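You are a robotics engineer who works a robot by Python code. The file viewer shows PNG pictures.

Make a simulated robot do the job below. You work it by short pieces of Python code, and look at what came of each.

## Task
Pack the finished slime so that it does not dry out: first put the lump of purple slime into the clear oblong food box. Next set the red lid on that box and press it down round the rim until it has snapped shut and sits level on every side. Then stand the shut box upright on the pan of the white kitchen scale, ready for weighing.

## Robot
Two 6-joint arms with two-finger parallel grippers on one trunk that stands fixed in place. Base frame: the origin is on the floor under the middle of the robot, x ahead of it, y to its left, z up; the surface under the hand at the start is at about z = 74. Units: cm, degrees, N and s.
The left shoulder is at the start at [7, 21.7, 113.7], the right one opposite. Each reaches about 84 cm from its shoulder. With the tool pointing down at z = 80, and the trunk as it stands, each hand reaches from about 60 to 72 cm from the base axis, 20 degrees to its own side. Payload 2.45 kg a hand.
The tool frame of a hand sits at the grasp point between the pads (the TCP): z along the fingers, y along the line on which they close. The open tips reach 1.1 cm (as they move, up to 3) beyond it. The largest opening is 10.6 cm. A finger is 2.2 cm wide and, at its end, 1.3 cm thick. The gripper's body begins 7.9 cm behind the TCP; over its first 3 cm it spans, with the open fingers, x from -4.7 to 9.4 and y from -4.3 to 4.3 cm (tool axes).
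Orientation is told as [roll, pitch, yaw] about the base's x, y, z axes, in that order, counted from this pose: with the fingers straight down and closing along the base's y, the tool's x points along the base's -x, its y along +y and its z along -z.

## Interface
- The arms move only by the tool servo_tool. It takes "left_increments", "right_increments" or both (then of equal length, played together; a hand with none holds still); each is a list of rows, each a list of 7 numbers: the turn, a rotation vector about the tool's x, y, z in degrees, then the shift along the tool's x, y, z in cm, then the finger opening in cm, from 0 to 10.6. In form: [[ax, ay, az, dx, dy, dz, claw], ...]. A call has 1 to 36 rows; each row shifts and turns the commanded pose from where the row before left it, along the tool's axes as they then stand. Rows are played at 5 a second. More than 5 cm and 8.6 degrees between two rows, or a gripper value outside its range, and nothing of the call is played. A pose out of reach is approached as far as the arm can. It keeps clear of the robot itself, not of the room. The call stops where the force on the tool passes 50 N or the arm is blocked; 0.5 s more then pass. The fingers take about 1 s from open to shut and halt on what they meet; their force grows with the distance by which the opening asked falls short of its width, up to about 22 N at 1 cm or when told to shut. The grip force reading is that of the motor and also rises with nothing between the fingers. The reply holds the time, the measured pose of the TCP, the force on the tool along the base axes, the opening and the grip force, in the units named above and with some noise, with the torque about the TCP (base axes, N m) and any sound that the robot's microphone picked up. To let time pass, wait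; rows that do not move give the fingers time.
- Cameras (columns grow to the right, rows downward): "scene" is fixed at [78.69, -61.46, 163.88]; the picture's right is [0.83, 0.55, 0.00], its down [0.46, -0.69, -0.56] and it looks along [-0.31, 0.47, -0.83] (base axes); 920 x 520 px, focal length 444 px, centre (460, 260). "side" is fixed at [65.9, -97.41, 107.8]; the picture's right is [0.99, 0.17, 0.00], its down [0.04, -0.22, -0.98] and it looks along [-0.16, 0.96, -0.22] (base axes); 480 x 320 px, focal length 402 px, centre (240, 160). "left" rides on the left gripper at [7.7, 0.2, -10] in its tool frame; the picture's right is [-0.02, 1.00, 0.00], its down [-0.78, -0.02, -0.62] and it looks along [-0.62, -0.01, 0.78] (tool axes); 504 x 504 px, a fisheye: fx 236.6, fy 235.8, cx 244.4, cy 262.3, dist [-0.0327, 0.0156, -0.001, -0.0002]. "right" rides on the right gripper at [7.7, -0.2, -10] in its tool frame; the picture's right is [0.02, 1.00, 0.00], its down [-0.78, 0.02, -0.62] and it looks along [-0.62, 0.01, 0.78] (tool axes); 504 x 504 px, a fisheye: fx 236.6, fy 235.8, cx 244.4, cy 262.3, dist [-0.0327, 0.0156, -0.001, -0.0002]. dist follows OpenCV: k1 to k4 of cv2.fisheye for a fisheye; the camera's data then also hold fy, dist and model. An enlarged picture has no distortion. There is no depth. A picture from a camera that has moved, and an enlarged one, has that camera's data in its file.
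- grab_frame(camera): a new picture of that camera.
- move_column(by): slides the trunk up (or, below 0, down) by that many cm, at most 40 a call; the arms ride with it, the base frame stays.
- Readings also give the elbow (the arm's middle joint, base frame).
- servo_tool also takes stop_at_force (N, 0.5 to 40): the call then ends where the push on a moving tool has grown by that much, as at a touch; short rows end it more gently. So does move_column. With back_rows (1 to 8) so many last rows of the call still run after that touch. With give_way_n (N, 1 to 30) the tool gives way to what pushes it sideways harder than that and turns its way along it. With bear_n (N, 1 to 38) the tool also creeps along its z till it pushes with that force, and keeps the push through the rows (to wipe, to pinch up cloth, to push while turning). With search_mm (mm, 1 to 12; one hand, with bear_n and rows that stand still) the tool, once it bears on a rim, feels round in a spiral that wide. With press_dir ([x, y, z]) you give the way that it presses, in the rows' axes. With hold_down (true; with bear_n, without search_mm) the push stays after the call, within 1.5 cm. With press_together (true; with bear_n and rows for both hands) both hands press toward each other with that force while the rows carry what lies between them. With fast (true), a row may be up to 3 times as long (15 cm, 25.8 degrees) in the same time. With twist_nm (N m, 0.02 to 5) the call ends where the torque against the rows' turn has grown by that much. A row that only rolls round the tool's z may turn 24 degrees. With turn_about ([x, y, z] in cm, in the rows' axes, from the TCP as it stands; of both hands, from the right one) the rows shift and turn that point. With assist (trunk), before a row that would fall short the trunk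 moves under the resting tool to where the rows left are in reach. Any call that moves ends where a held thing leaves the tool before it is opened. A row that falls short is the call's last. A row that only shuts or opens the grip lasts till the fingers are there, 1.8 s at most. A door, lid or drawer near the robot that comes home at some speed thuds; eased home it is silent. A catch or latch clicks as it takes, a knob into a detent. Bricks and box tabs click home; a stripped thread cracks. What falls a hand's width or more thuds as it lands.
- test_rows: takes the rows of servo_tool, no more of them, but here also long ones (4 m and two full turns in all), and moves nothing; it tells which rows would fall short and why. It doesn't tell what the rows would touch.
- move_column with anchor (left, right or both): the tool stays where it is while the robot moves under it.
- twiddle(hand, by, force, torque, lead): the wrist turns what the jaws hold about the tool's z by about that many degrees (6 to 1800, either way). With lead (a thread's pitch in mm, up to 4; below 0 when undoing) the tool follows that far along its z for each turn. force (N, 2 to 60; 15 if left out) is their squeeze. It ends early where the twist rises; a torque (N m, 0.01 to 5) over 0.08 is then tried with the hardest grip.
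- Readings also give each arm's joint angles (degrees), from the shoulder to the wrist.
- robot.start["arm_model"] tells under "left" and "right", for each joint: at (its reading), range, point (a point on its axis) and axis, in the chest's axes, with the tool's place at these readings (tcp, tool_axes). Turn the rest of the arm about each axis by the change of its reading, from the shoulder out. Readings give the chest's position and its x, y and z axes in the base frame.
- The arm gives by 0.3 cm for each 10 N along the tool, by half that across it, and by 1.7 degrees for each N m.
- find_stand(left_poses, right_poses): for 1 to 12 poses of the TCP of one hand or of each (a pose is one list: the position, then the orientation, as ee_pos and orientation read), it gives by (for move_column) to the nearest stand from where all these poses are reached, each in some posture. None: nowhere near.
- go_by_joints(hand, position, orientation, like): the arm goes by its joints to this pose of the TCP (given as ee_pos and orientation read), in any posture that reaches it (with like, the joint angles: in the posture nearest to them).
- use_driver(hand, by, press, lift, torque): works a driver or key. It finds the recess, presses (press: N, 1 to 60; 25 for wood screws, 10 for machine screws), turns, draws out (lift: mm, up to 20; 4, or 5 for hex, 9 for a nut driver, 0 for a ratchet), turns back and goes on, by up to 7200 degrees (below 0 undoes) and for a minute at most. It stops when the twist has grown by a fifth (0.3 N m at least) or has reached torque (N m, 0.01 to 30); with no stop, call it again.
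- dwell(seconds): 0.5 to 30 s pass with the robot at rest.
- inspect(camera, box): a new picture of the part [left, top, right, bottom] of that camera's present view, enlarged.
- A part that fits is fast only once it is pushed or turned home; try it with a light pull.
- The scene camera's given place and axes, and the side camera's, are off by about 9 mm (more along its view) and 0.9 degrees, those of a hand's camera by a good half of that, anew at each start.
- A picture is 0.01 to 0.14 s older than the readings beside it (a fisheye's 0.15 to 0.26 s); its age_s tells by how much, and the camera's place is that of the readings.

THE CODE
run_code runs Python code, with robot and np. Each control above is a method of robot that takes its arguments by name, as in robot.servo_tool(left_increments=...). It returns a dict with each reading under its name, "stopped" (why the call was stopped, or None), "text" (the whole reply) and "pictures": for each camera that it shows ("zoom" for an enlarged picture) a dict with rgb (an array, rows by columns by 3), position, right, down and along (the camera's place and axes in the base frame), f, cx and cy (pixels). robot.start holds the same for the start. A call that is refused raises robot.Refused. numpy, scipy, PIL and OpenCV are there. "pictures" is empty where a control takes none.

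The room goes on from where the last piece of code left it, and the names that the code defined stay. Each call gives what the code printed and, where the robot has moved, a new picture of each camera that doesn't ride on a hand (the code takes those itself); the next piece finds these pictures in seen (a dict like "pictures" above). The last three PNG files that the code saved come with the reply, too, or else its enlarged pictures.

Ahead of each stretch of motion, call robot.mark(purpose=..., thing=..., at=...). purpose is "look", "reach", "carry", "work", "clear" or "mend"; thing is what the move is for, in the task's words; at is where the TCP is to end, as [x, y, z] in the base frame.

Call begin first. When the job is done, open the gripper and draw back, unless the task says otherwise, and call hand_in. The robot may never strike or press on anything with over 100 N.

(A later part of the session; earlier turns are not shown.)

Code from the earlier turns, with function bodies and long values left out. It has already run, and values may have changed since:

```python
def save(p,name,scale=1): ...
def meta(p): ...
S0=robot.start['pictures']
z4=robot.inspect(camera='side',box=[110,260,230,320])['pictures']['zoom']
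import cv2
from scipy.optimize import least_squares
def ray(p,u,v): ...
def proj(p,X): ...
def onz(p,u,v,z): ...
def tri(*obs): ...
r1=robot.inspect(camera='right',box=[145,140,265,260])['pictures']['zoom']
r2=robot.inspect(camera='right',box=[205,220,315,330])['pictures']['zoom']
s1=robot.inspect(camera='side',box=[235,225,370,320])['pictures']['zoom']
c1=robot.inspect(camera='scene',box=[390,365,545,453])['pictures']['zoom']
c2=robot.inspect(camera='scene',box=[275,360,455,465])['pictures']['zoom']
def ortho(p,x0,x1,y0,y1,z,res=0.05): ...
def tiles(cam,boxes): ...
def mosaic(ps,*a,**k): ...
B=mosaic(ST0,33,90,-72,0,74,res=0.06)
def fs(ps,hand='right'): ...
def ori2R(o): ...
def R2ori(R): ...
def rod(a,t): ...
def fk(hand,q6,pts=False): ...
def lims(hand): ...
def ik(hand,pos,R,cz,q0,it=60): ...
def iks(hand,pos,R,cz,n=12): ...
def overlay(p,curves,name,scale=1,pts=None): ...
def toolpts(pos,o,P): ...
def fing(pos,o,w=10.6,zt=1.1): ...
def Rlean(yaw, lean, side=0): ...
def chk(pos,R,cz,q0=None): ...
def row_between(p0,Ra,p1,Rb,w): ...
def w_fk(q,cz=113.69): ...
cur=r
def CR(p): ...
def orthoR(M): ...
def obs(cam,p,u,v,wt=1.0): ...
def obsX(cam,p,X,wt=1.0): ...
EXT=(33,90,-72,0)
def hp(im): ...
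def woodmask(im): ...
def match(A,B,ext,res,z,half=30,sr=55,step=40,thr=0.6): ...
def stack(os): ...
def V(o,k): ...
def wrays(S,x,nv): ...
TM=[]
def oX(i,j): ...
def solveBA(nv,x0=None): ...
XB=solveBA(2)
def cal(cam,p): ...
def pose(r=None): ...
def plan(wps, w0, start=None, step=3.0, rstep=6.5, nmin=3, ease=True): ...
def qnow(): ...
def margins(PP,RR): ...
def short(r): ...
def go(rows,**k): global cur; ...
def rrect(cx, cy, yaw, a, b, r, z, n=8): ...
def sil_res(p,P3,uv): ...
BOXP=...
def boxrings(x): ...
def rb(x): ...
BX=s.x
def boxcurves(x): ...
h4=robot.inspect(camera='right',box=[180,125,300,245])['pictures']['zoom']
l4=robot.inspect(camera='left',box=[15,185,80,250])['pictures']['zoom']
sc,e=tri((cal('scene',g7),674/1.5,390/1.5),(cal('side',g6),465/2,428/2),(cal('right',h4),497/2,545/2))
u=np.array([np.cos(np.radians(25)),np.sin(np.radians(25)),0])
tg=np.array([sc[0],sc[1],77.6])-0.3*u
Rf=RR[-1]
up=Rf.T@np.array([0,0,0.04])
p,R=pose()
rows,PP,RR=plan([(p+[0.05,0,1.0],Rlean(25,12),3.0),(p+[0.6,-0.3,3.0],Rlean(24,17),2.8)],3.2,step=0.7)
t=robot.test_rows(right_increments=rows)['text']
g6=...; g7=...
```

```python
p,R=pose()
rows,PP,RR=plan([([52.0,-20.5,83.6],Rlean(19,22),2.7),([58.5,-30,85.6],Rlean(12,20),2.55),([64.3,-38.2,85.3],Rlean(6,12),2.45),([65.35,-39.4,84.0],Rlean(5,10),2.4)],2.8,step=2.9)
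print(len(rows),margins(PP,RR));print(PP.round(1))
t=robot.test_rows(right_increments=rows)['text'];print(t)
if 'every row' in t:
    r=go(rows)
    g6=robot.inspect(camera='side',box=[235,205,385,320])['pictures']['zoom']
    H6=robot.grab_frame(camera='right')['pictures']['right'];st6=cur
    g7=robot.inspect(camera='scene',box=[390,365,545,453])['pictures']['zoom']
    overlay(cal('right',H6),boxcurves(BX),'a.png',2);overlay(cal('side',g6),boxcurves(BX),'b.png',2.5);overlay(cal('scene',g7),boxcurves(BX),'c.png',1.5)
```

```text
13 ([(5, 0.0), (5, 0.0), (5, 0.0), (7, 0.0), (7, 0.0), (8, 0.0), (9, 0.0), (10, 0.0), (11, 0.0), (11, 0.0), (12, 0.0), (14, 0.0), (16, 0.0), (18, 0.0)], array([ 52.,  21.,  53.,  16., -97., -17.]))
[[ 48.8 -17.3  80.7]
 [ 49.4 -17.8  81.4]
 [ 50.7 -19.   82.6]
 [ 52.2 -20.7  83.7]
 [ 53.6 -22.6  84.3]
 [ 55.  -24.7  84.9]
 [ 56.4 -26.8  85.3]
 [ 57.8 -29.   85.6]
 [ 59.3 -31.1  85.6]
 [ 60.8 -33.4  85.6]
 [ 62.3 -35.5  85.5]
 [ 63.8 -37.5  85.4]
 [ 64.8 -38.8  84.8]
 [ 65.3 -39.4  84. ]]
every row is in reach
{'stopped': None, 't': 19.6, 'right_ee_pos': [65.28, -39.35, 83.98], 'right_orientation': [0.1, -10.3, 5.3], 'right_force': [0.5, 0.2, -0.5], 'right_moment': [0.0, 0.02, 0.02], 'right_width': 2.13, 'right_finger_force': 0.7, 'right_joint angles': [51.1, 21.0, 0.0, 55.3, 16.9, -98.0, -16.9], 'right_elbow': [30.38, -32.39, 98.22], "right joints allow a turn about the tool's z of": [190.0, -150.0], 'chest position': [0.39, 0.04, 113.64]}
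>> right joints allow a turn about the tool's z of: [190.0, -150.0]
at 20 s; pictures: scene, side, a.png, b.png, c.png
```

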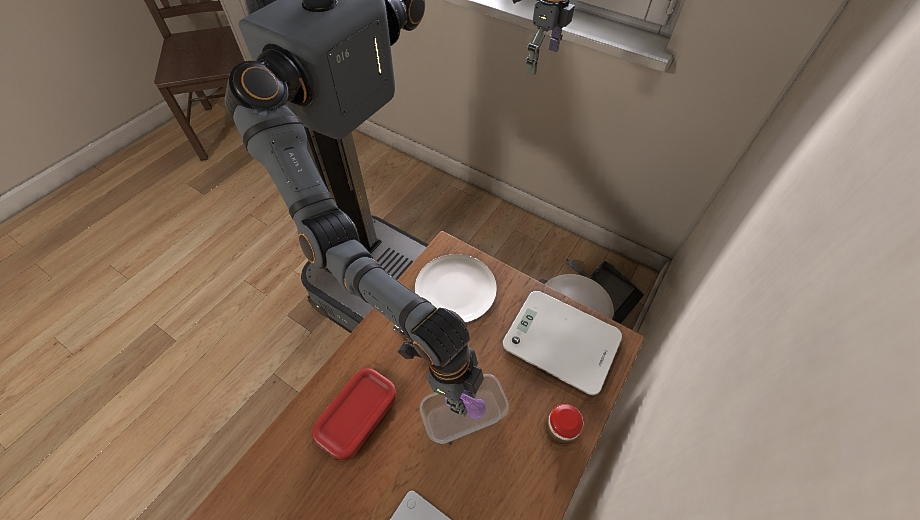

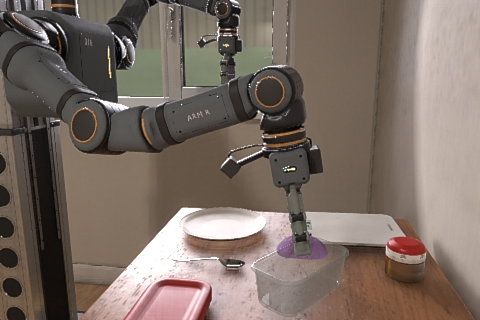

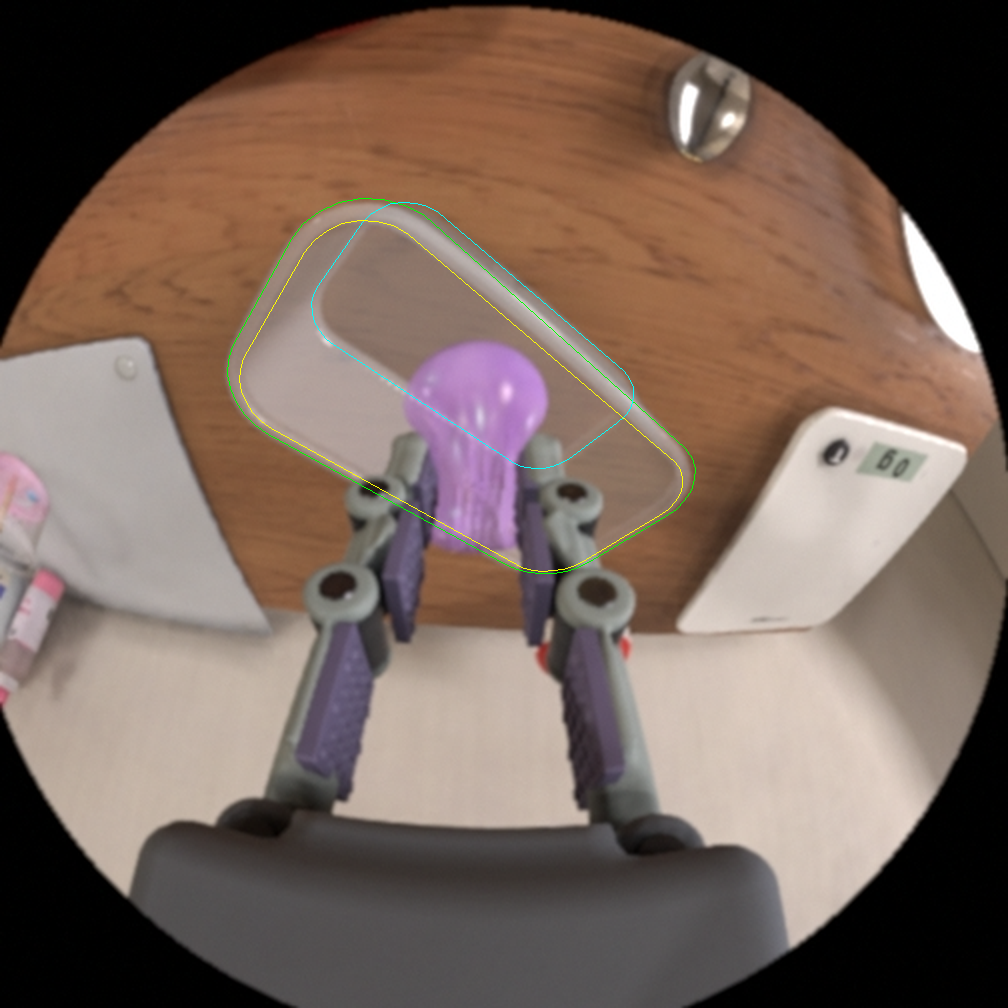

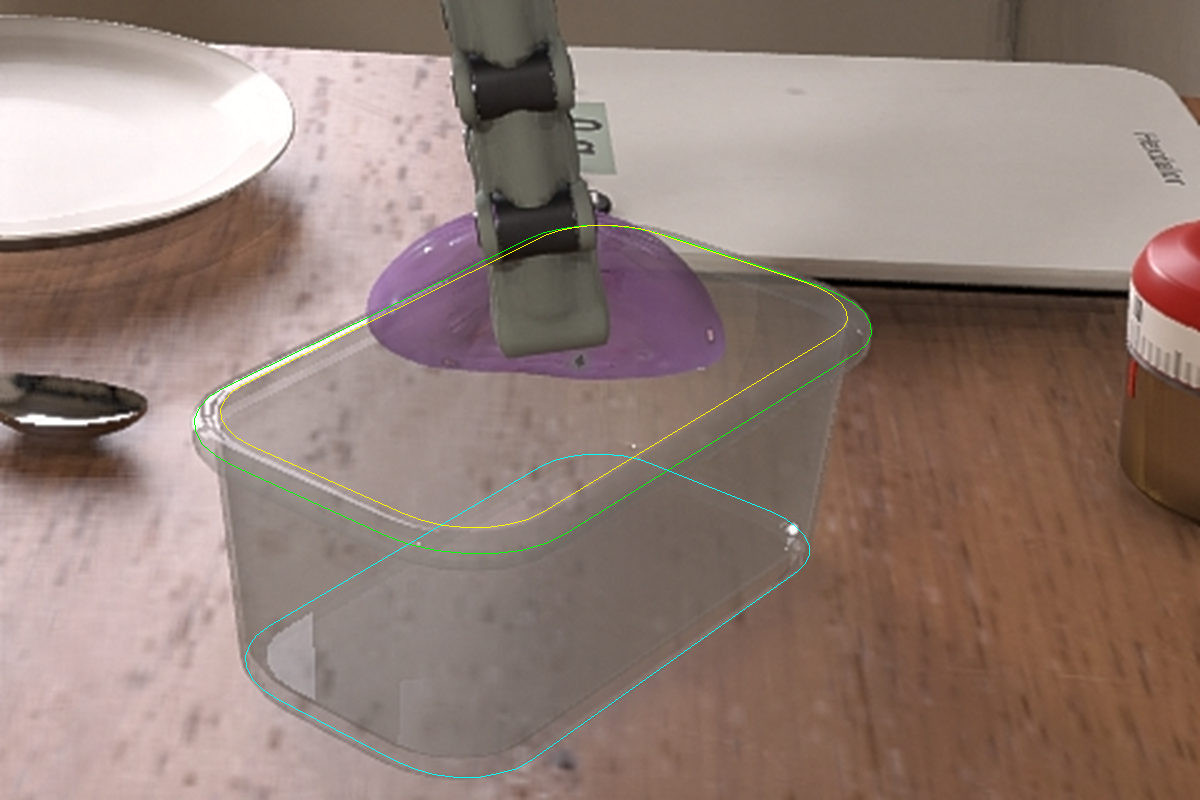

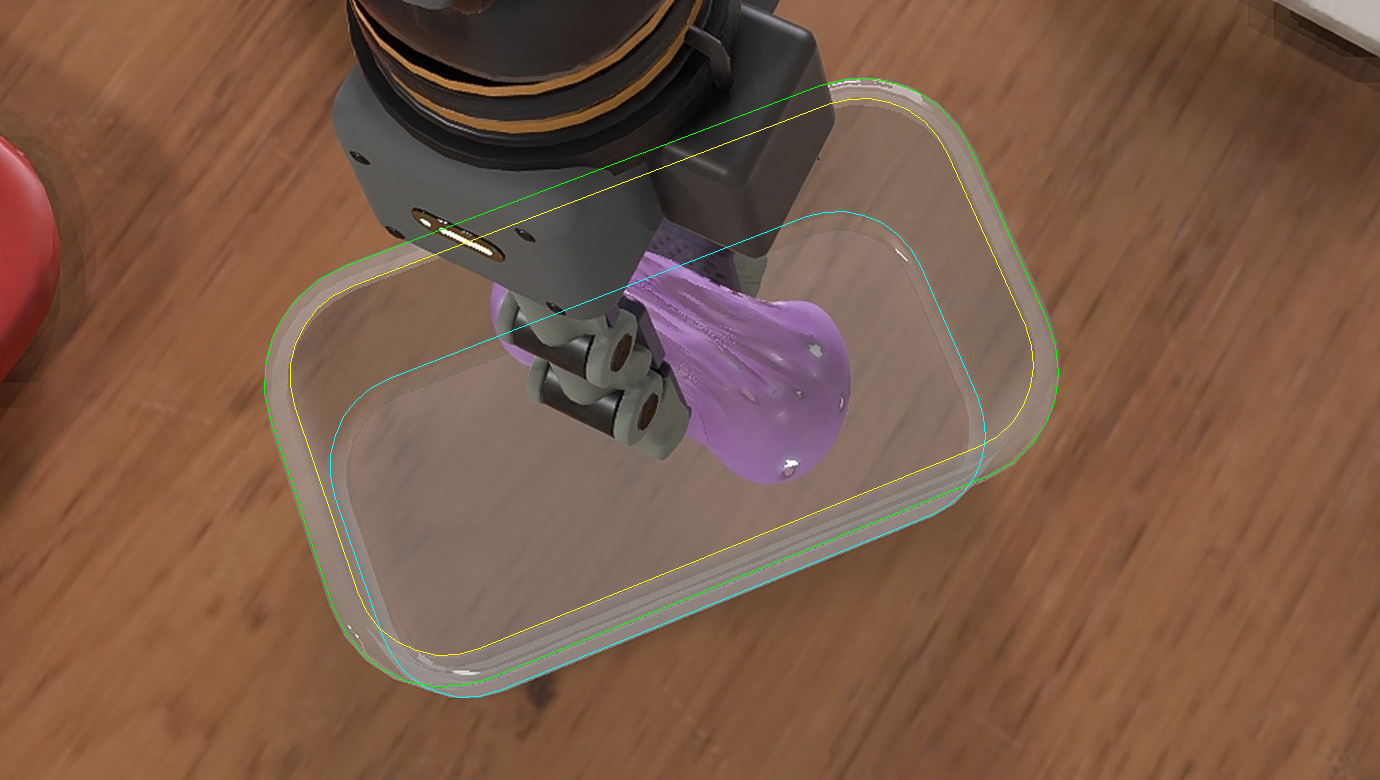

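```python
rows,PP,RR=plan([([65.42,-39.42,78.4],Rlean(10,9),2.3)],2.4,step=1.8)
rows=[r[:6]+[2.4] for r in rows]
rows+=[[0,0,0,0,0,0,3.6]]*3
print(len(rows),margins(PP,RR))
t=robot.test_rows(right_increments=rows)['text'];print(t)
if 'every row' in t:
    r=go(rows)
    g6=robot.inspect(camera='side',box=[235,205,385,320])['pictures']['zoom']
    robot.mark(purpose='clear',thing='lump of purple slime',at=[65.0,-39.6,85.5])
    rows,PP,RR=plan([([65.3,-39.45,82],Rlean(10,9),3.6),([65.0,-39.6,85.5],Rlean(14,9),4.5)],3.6,step=2.2)
    r=go(rows)
    H7=robot.grab_frame(camera='right')['pictures']['right'];st7=cur
    g7=robot.inspect(camera='side',box=[235,205,385,320])['pictures']['zoom']
    overlay(cal('right',H7),boxcurves(BX),'a.png',2);overlay(cal('side',g6),boxcurves(BX),'b.png',2.5);overlay(cal('side',g7),boxcurves(BX),'c.png',2.5)
```

```text
9 ([(18, 0.0), (18, 0.0), (20, 0.0), (22, 0.0), (23, 0.0), (25, 0.0), (26, 0.0)], array([ 52.,  20.,  44.,  16., -89., -24.]))
every row is in reach
{'stopped': None, 't': 21.7, 'right_ee_pos': [65.56, -39.52, 78.46], 'right_orientation': [0.0, -9.0, 9.7], 'right_force': [-0.1, 0.3, -0.6], 'right_mean force': [0.06, -0.04, 0.2], 'right_moment': [-0.01, 0.02, -0.01], 'right_width': 3.58, 'right_finger_force': 0.1, 'right_joint angles': [50.6, 19.9, 0.0, 46.6, 16.1, -90.2, -23.2], 'right_elbow': [30.5, -31.85, 98.09], "right joints allow a turn about the tool's z of": [190.0, -140.0], 'chest position': [0.39, 0.04, 113.64]}
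>> right joints allow a turn about the tool's z of: [190.0, -140.0]
{'stopped': None, 't': 23.7, 'right_ee_pos': [64.96, -39.36, 85.44], 'right_orientation': [-0.1, -9.0, 13.8], 'right_force': [-0.5, -0.7, 0.7], 'right_moment': [0.03, 0.03, 0.0], 'right_width': 4.77, 'right_finger_force': 0.0, 'right_joint angles': [52.8, 21.6, 0.0, 55.0, 17.8, -101.1, -25.7], 'right_elbow': [30.86, -32.49, 99.33], "right joints allow a turn about the tool's z of": [190.0, -140.0], 'chest position': [0.39, 0.03, 113.64]}
>> right joints allow a turn about the tool's z of: [190.0, -140.0]
at 24 s; pictures: scene, side, a.png, b.png, c.png
```

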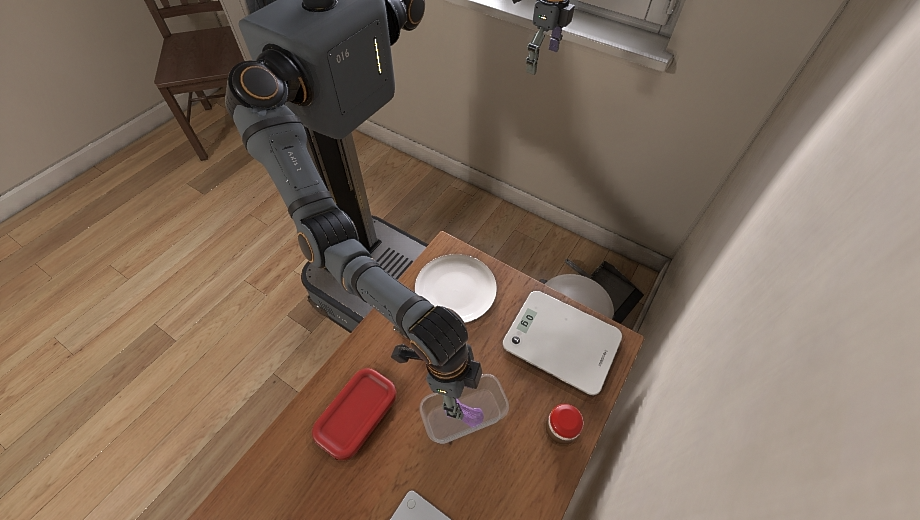

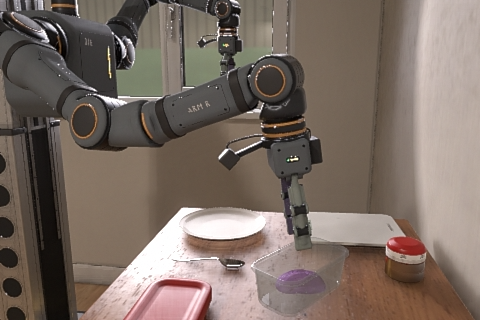

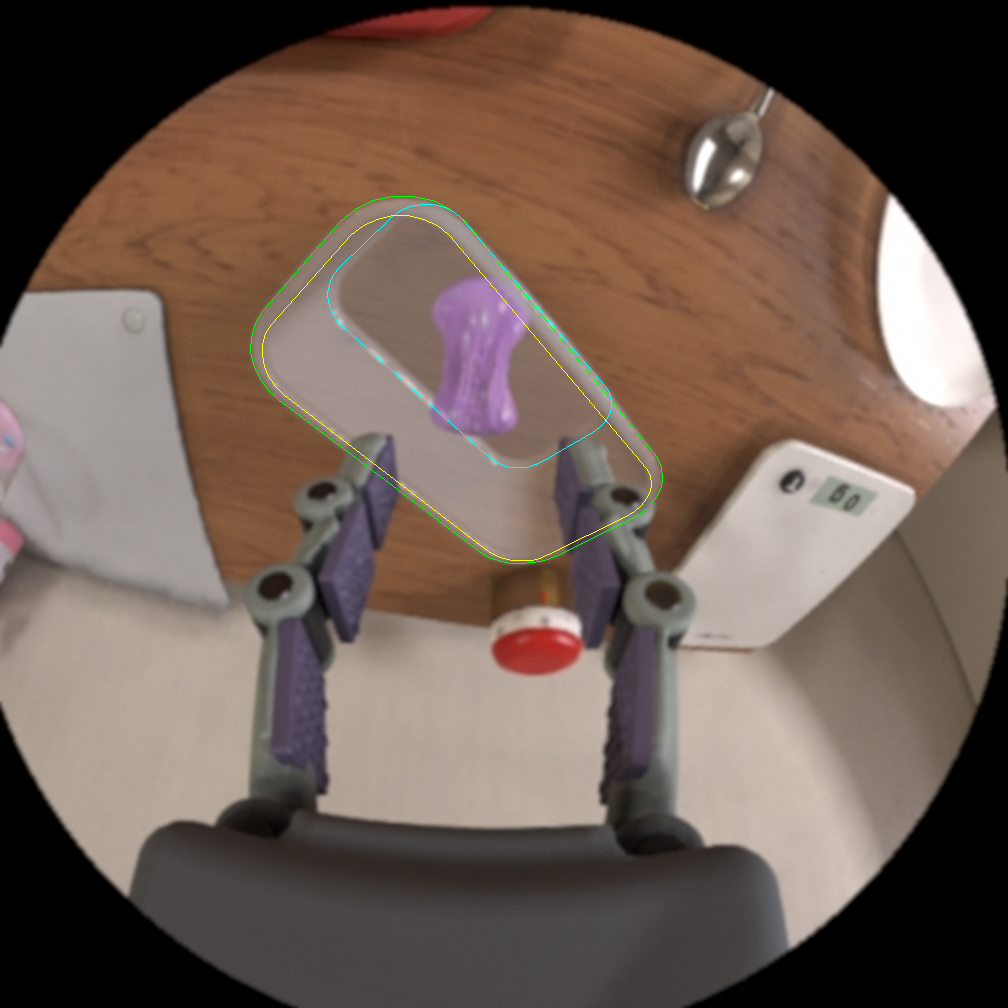

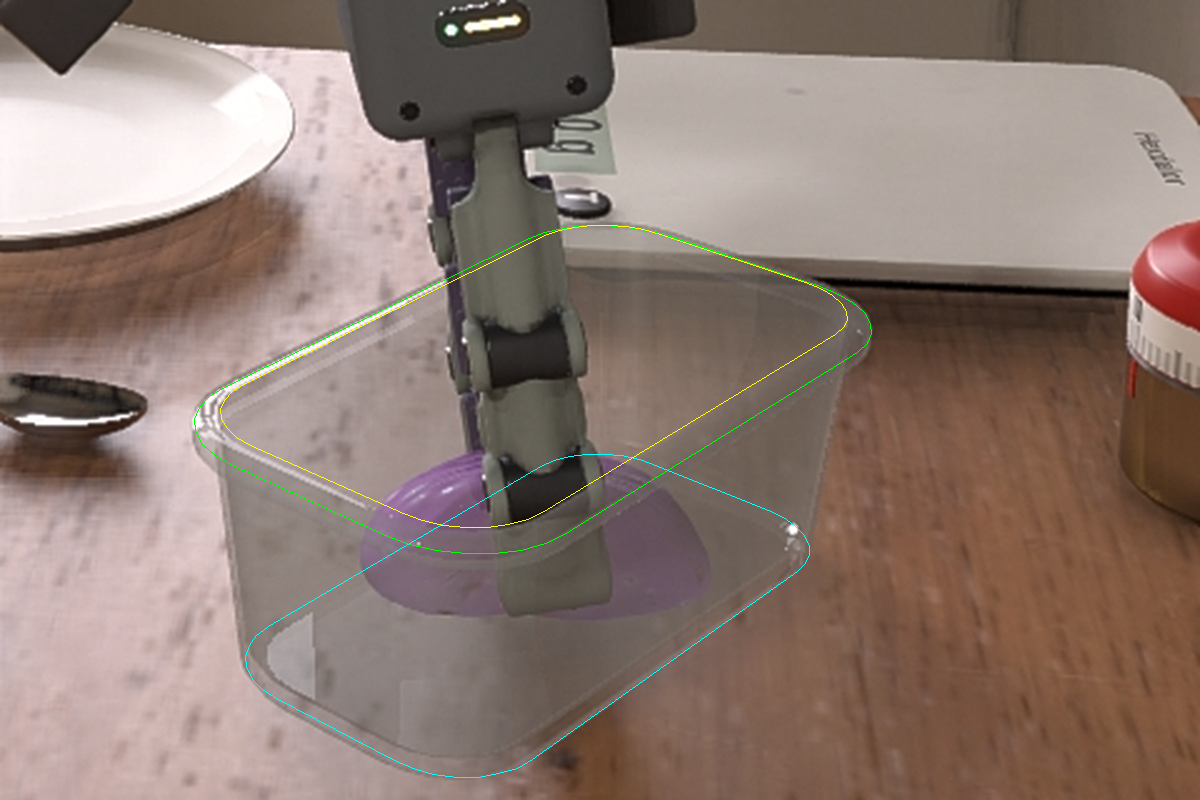

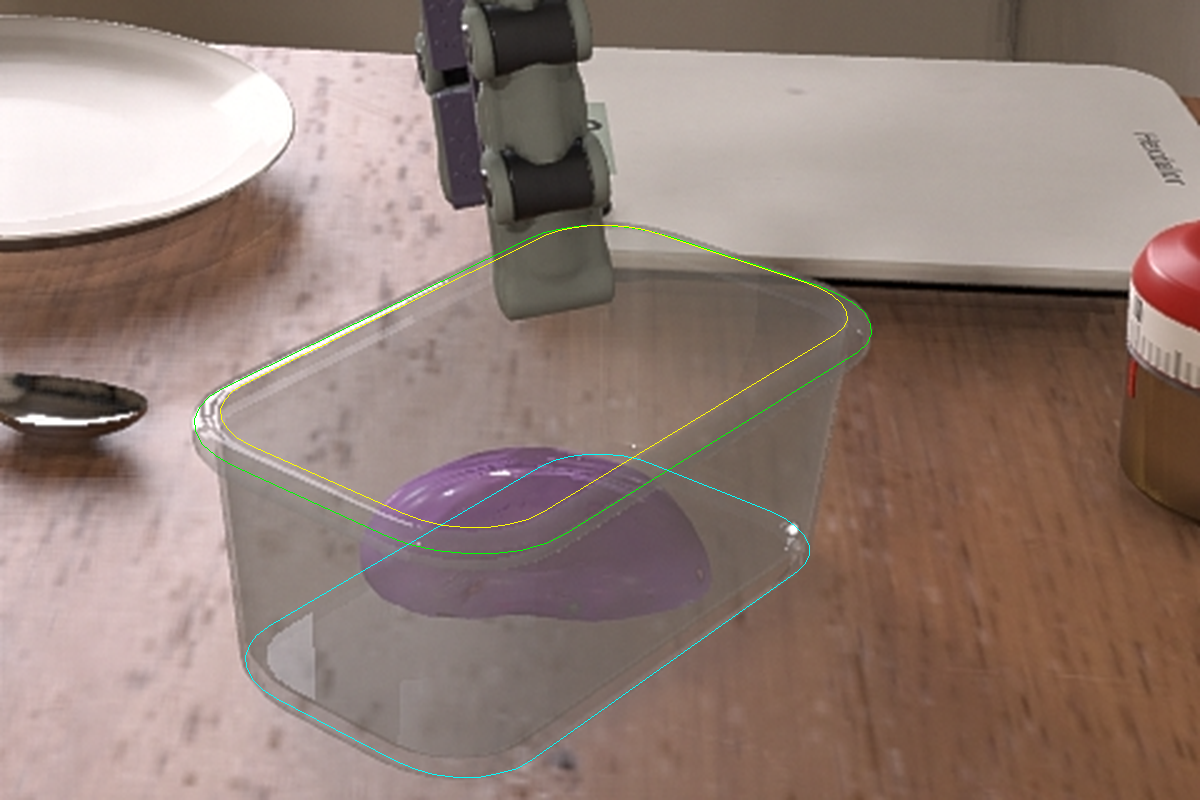

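```python
RT7=tiles('right',[[x,y,x+110,y+110] for (x,y) in [(30,50),(110,20),(200,10),(290,30),(330,100),(20,110),(110,60),(200,60),(260,100),(320,170),(110,160),(240,190),(110,90),(180,110)]])
D=mosaic([H7]+RT7,*EXT,74,res=0.06)
mDB=match(D,B,EXT,0.06,74,half=25,step=30,thr=0.6);print(len(mDB))
for a_,b_,m_ in mDB: TM.append((obsX('scene',S0['scene'],b_),V(obsX('right',H7,a_),2)))
XB=solveBA(3,XB)
def redsil(p,n=80):
    im=np.asarray(p['rgb']).astype(np.float32);r,g,b=im[...,0],im[...,1],im[...,2]
    m=((g/(r+1)<0.47)&(r>50)&(b>0.72*g)).astype(np.uint8)
    m=cv2.morphologyEx(m,cv2.MORPH_OPEN,np.ones((3,3)))
    cs,_=cv2.findContours(m,cv2.RETR_EXTERNAL,cv2.CHAIN_APPROX_NONE);c=max(cs,key=cv2.contourArea)
    h=cv2.convexHull(c);mm=np.zeros_like(m);cv2.fillPoly(mm,[h],1)
    c=cv2.findContours(mm,cv2.RETR_EXTERNAL,cv2.CHAIN_APPROX_NONE)[0][0][:,0].astype(float)
    c=c[(c[:,0]>3)&(c[:,1]>3)&(c[:,0]<m.shape[1]-4)&(c[:,1]<m.shape[0]-4)]
    c=c[::max(1,len(c)//n)]+0.5;ctr=c.mean(0);return c+0.5*(c-ctr)/np.linalg.norm(c-ctr,axis=1)[:,None]
def lidpts(x,z0=74.2):
    cx,cy,yaw,a,b,r,h,e=x
    return np.vstack([rrect(cx,cy,yaw,a,b,r,z0)]+[rrect(cx,cy,yaw,a-e*(1-np.cos(t)),b-e*(1-np.cos(t)),r-e*(1-np.cos(t)),z0+h-e+e*np.sin(t)) for t in np.radians([0,22,45,67,90])])
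zs=np.array([(108,638),(200,518),(290,394),(340,340),(400,310),(480,299),(600,307),(700,316),(770,338),(808,368),(816,420),(812,485),(780,560),(745,635)])/2
def lidobs(): return [(cal('scene',c2),redsil(c2)),(cal('right',r1),redsil(r1)),(cal('side',z4),zs)]
LO=lidobs()
def rl(x): return np.concatenate([sil_res(p,lidpts(x,XB[18]),uv) for p,uv in LO])
s=least_squares(rl,[48,-51,90,8.6,5,2.8,1.6,0.5],loss='soft_l1',f_scale=0.04);LX=s.x;print('lid',LX.round(2),np.abs(rl(LX)).mean(),np.abs(rl(LX)).max())
def lidcurves(x,z0=74.2):
    cx,cy,yaw,a,b,r,h,e=x;return [rrect(cx,cy,yaw,a,b,r,z0),rrect(cx,cy,yaw,a,b,r,z0+h-e),rrect(cx,cy,yaw,a-e,b-e,r-e,z0+h)]
overlay(LO[0][0],lidcurves(LX,XB[18]),'a.png',1.5);overlay(LO[1][0],lidcurves(LX,XB[18]),'b.png',2);overlay(LO[2][0],lidcurves(LX,XB[18]),'c.png',2)
```

```text
79
tex med 0.020714094722989795
free [ 66.33 -45.14  74.13] [0.01 0.01]
free [35.08 -3.38 74.11] [0.01 0.04 0.01 0.04]
free [ 66.48 -20.35  76.11] [0.01 0.02 0.01]
free [73.32 -9.75 75.9 ] [0.02 0.01 0.01]
free [ 67.56 -17.75  75.95] [0.03 0.02 0.03]
free [ 64.87 -11.94  75.91] [0.03 0.02 0.02]
free [ 48.64 -17.94  76.28] [0.31 0.89 0.9 ]
free [ 42.03 -31.82  74.39] [0.01 0.01 0.01]
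pad [0.01 0.02 0.08 0.01 0.01 0.01 0.02 0.02 0.05 0.02 0.04 0.06 0.08 0.09
 0.07 0.08 0.06 0.04 0.04]
[[-0.02 -0.07  0.2   0.8   0.38 -0.07]
 [-0.18 -0.28  0.18  0.28  0.19  0.27]
 [ 0.47 -0.28  0.52 -0.51 -0.43 -0.23]] [74.12  1.09  5.33  0.8   5.46 -1.79] [[ 0.01  0.01  0.01 -0.04  0.02 -0.01]
 [-0.   -0.02  0.08  0.01 -0.01  0.02]
 [ 0.    0.01 -0.02  0.02 -0.01 -0.05]]
sd [0.15 0.14 0.11 0.06 0.1  0.07 0.17 0.22 0.13 0.12 0.13 0.09 0.02 0.09
 0.12 0.06 0.08 0.07 0.16 0.01 0.02 0.15 0.03 0.15]
lid [ 47.87 -50.95  90.06   8.24   4.57   2.69   2.44  -0.27] 0.050416849223635554 0.3394826886985967
at 24 s; pictures: a.png, b.png, c.png
```

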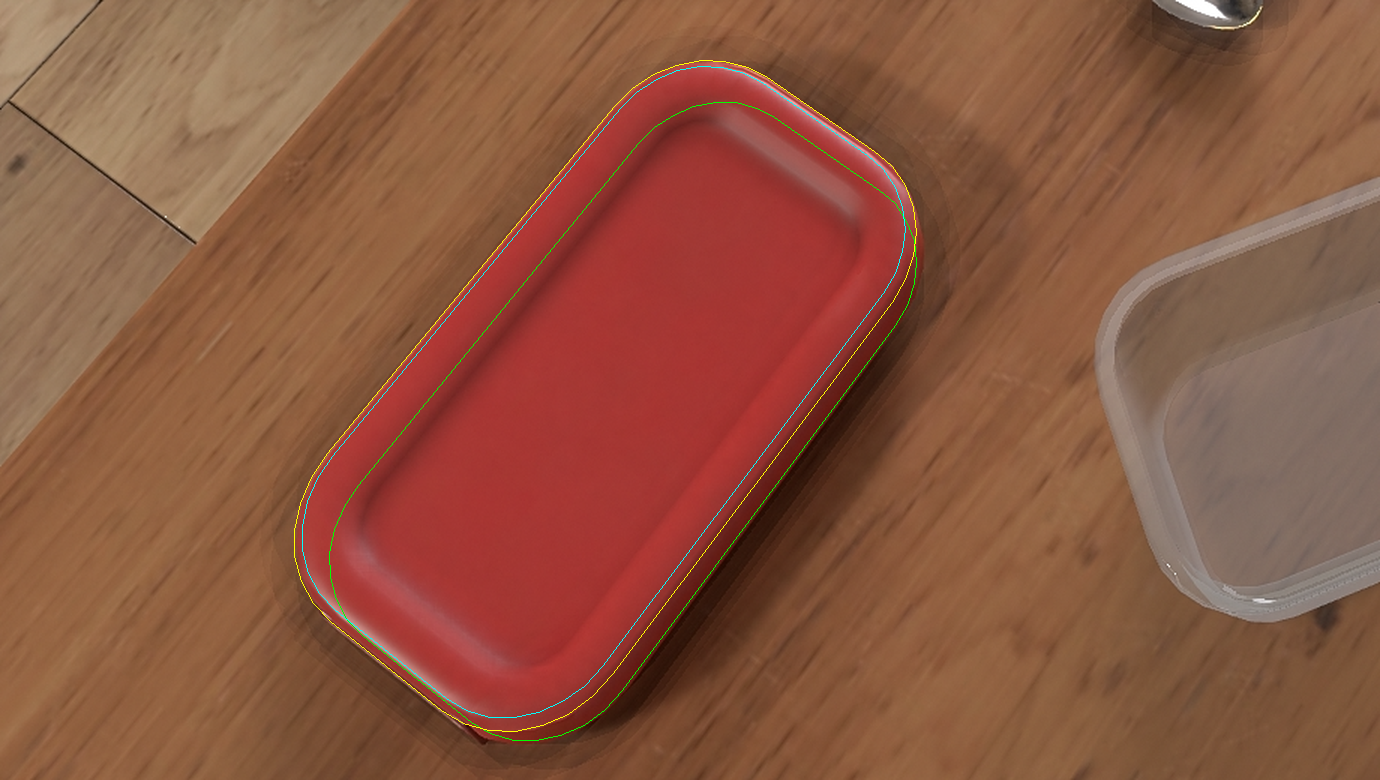

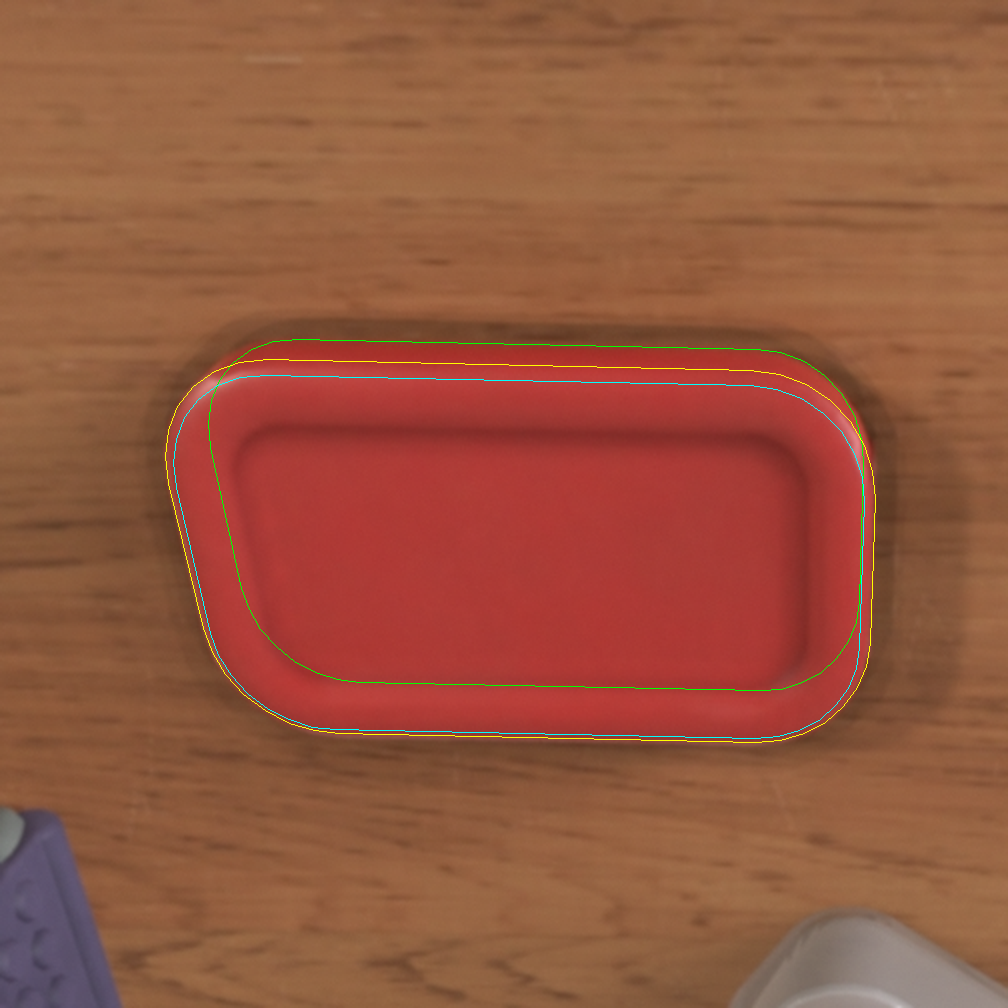

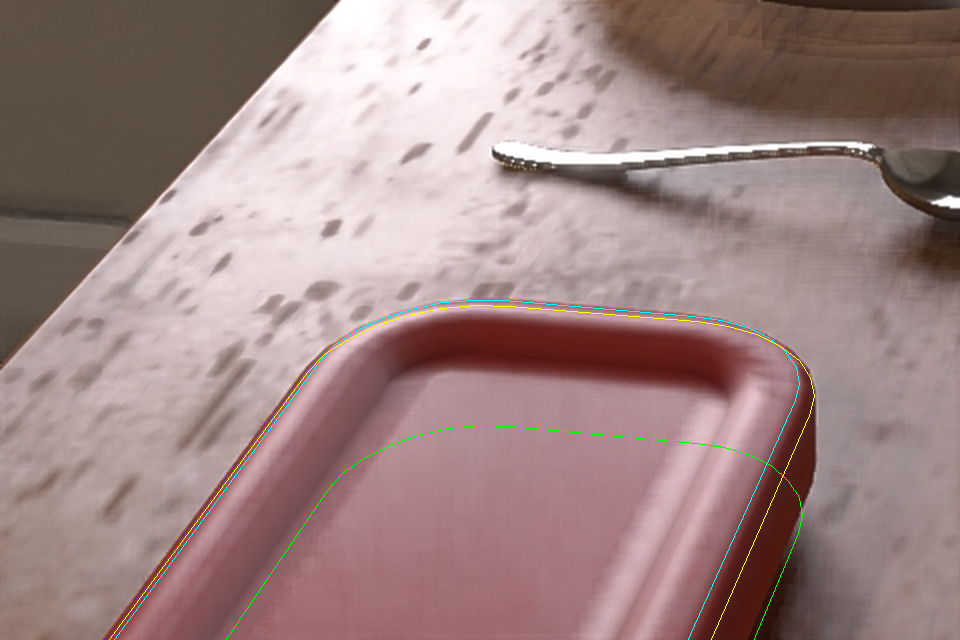

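```python
def lidpts(x):
    cx,cy,yaw,a,b,r,zt,e,zb=x
    return np.vstack([rrect(cx,cy,yaw,a,b,r,zb)]+[rrect(cx,cy,yaw,a-e*(1-np.cos(t)),b-e*(1-np.cos(t)),r-e*(1-np.cos(t)),zt-e+e*np.sin(t)) for t in np.radians([0,22,45,67,90])])
def lidcurves(x):
    cx,cy,yaw,a,b,r,zt,e,zb=x;return [rrect(cx,cy,yaw,a,b,r,zb),rrect(cx,cy,yaw,a,b,r,zt-e),rrect(cx,cy,yaw,a-e,b-e,r-e,zt)]
def rl(x): return np.concatenate([sil_res(p,lidpts(x),uv) for p,uv in LO])
s=least_squares(rl,[48,-51,90,8.6,5,2.8,76.7,0.4,75],loss='soft_l1',f_scale=0.03,bounds=([0,-99,0,0,0,0,70,0.05,70],[99,0,180,20,20,4,90,1.2,90]));LX=s.x;print('lid',LX.round(2),np.abs(rl(LX)).mean(),np.abs(rl(LX)).max())
overlay(LO[0][0],lidcurves(LX),'a.png',1.5);overlay(LO[2][0],lidcurves(LX),'b.png',2)
h7=robot.inspect(camera='right',box=[155,0,255,60])['pictures']['zoom']
overlay(cal('right',h7),lidcurves(LX),'c.png',2)
BOXP=[(cal(c,p),l,b) for (c,p),(_,l,b) in zip([('scene',c1),('side',s1),('right',r2)],BOXP)]
def boxrings(x):
    cx,cy,yaw,a,b,r,zt,a2,b2,r2_=x
    lip=np.vstack([rrect(cx,cy,yaw,a-0.2,b-0.2,r-0.2,zt),rrect(cx,cy,yaw,a,b,r,zt-0.25),rrect(cx,cy,yaw,a,b,r,zt-0.6)])
    base=np.vstack([rrect(cx,cy,yaw,a2-0.25,b2-0.25,r2_-0.25,XB[18]),rrect(cx,cy,yaw,a2,b2,r2_,XB[18]+.3)])
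    return lip,base
s=least_squares(rb,BX,loss='soft_l1',f_scale=0.05);BX=s.x;print('box',BX.round(2),np.abs(rb(BX)).mean())
```

```text
lid [ 47.87 -50.95  90.15   8.5    4.85   3.02  76.94   0.51  75.09] 0.03851299163439532 0.30461463368893477
box [ 65.65 -39.42  54.87   8.04   4.5    2.49  80.24   7.09   3.59   2.01] 0.029217933595350187
at 24 s; pictures: a.png, b.png, c.png
```

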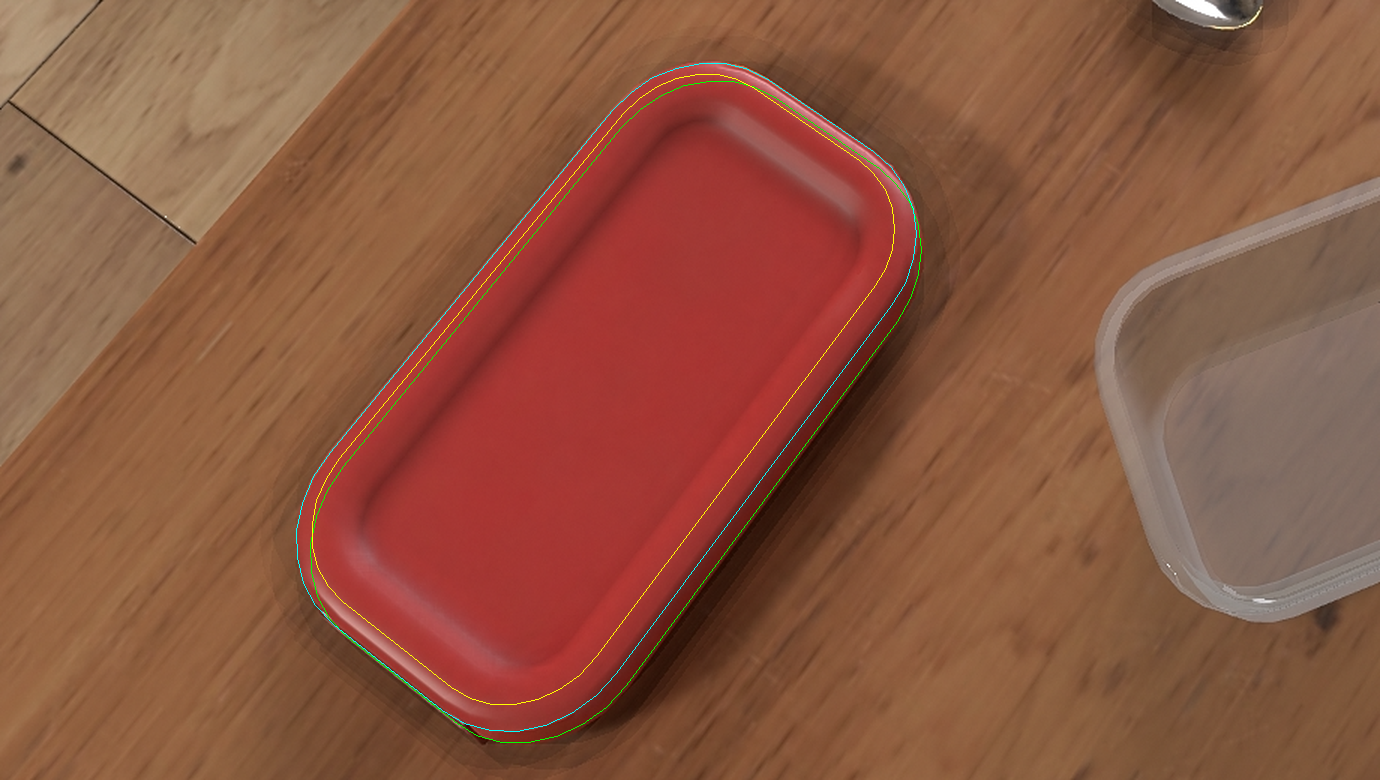

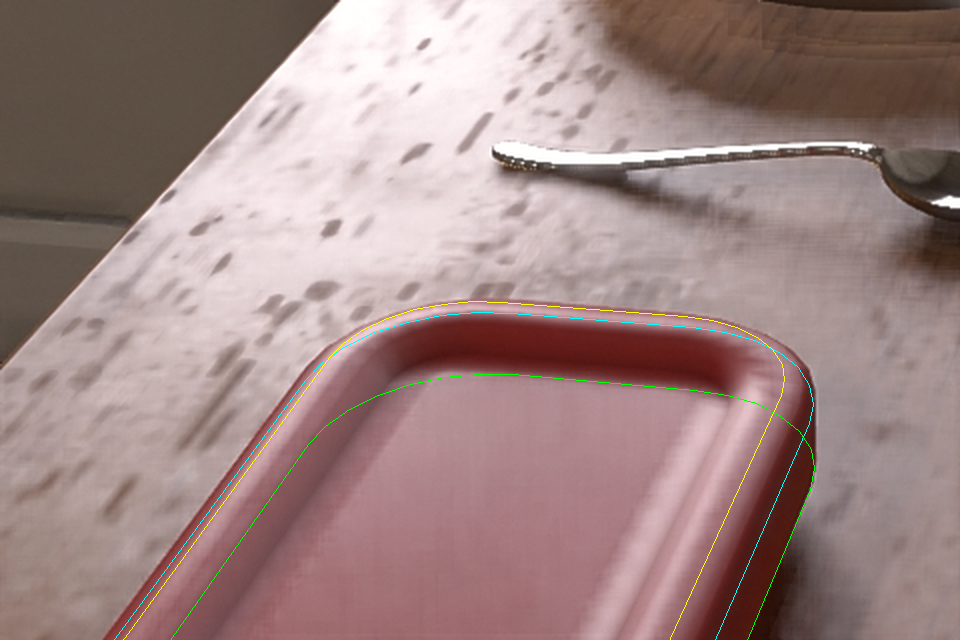

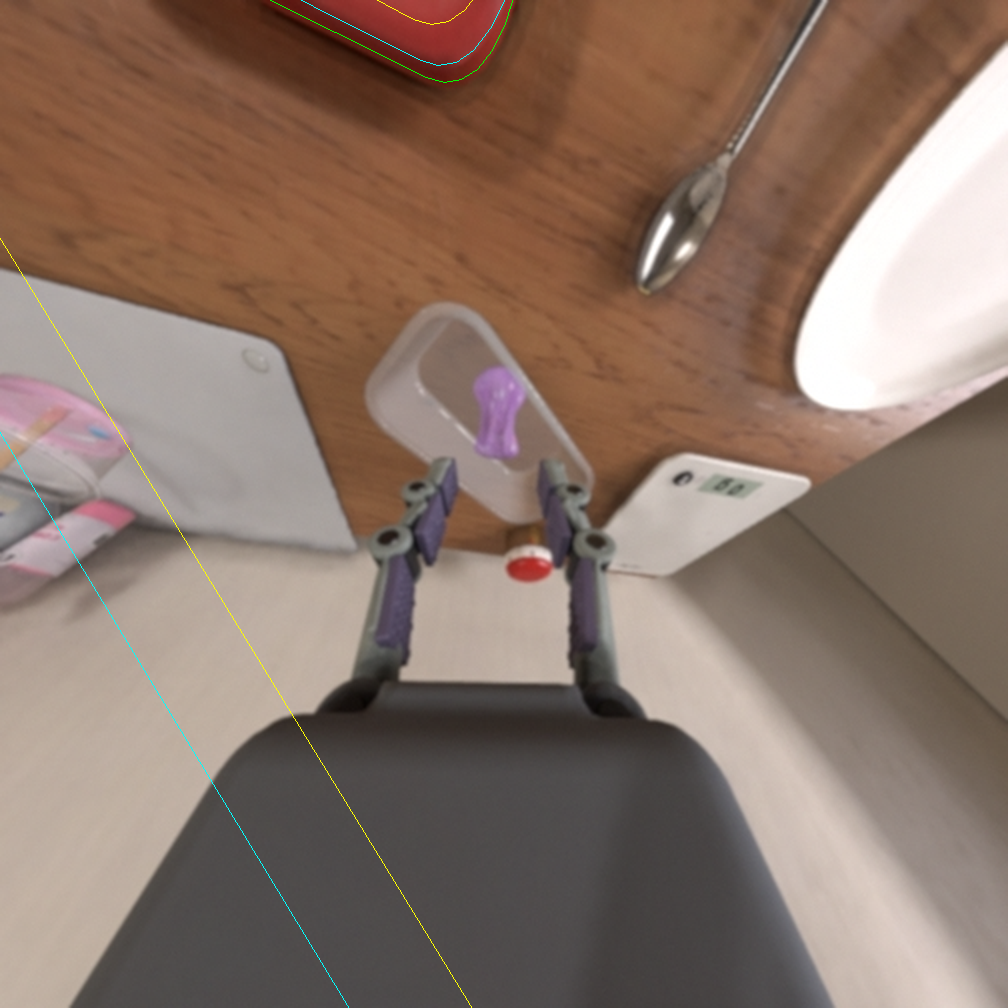

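```python
for l in (0,10,15,20):
    print(l,'|',chk([47.87,-51,76.2],Rlean(90,l),113.64),'|',chk([47.87,-51.5,82],Rlean(90,l),113.64),'|',chk([52,-48,85],Rlean(80,l),113.64),'|',chk([65.65,-39.42,84.5],Rlean(54.9,l),113.64),'|',chk([65.65,-39.42,80],Rlean(54.9,l),113.64))
rows,PP,RR=plan([([55,-46.5,84.8],Rlean(60,14),10.6),([47.87,-51.7,80.2],Rlean(90.15,15),10.6)],4.8,step=3.2,rstep=7.5)
print(len(rows),margins(PP,RR))
t=robot.test_rows(right_increments=rows)['text'];print(t)
if 'every row' in t:
    robot.mark(purpose='reach',thing='red lid',at=[47.87,-51.0,76.2])
    r=go(rows)
    H8=robot.grab_frame(camera='right')['pictures']['right'];st8=cur
    overlay(cal('right',H8),lidcurves(LX)+fing(cur['right_ee_pos'],cur['right_orientation'],10.66,0.8),'a.png',2)
    h8=robot.inspect(camera='right',box=[130,40,350,280])['pictures']['zoom']
    save(h8,'b.png',2)
```

```text
0 | [  19.   46.   75.   43.  -99. -101.] e0.0 m16 | [  22.   50.   79.   48. -105.  -99.] e0.0 m10 | [  34.   40.   76.   36. -113.  -90.] e0.0 m2 | [ 68.  17.  27.   6. -96. -70.] e0.0 m19 | [ 73.  17.  11.   5. -84. -71.] e0.1 m9
10 | [  23.   47.   67.   53.  -99. -105.] e0.0 m16 | [  25.   51.   71.   57. -105. -103.] e0.0 m10 | [  34.   44.   71.   48. -110.  -91.] e0.0 m5 | [ 62.  21.  37.  20. -97. -71.] e0.0 m18 | [ 61.  21.  30.  19. -90. -72.] e0.0 m25
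15 | [  25.   47.   62.   56. -100. -108.] e0.0 m15 | [  27.   51.   66.   60. -106. -105.] e0.0 m9 | [  35.   45.   68.   54. -109.  -92.] e0.0 m6 | [ 59.  23.  40.  26. -96. -71.] e0.0 m19 | [ 58.  23.  34.  26. -89. -73.] e0.0 m26
20 | [  28.   47.   56.   59. -101. -112.] e0.0 m14 | [  30.   51.   61.   62. -107. -108.] e0.0 m8 | [  36.   46.   64.   58. -108.  -93.] e0.0 m7 | [ 57.  25.  42.  33. -95. -71.] e0.0 m20 | [ 56.  24.  36.  33. -89. -74.] e0.0 m26
13 ([(15, 0.0), (14, 0.0), (13, 0.0), (12, 0.0), (11, 0.0), (11, 0.0), (10, 0.0), (10, 0.0), (10, 0.0), (9, 0.0), (10, 0.0), (10, 0.0), (11, 0.0), (11, 0.0)], array([  27.,   50.,   64.,   59., -104., -107.]))
every row is in reach
{'stopped': None, 't': 26.9, 'right_ee_pos': [47.77, -51.87, 80.5], 'right_orientation': [0.1, -15.2, 90.3], 'right_force': [0.0, 0.6, 0.5], 'right_moment': [-0.02, -0.03, 0.01], 'right_width': 10.62, 'right_finger_force': 0.0, 'right_joint angles': [26.8, 50.9, 0.0, 64.6, 59.3, -104.3, -107.0], 'right_elbow': [18.32, -44.74, 98.16], "right joints allow a turn about the tool's z of": [280.0, -60.0], 'chest position': [0.3, 0.08, 113.6]}
>> right joints allow a turn about the tool's z of: [280.0, -60.0]
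at 27 s; pictures: scene, side, a.png, b.png
```

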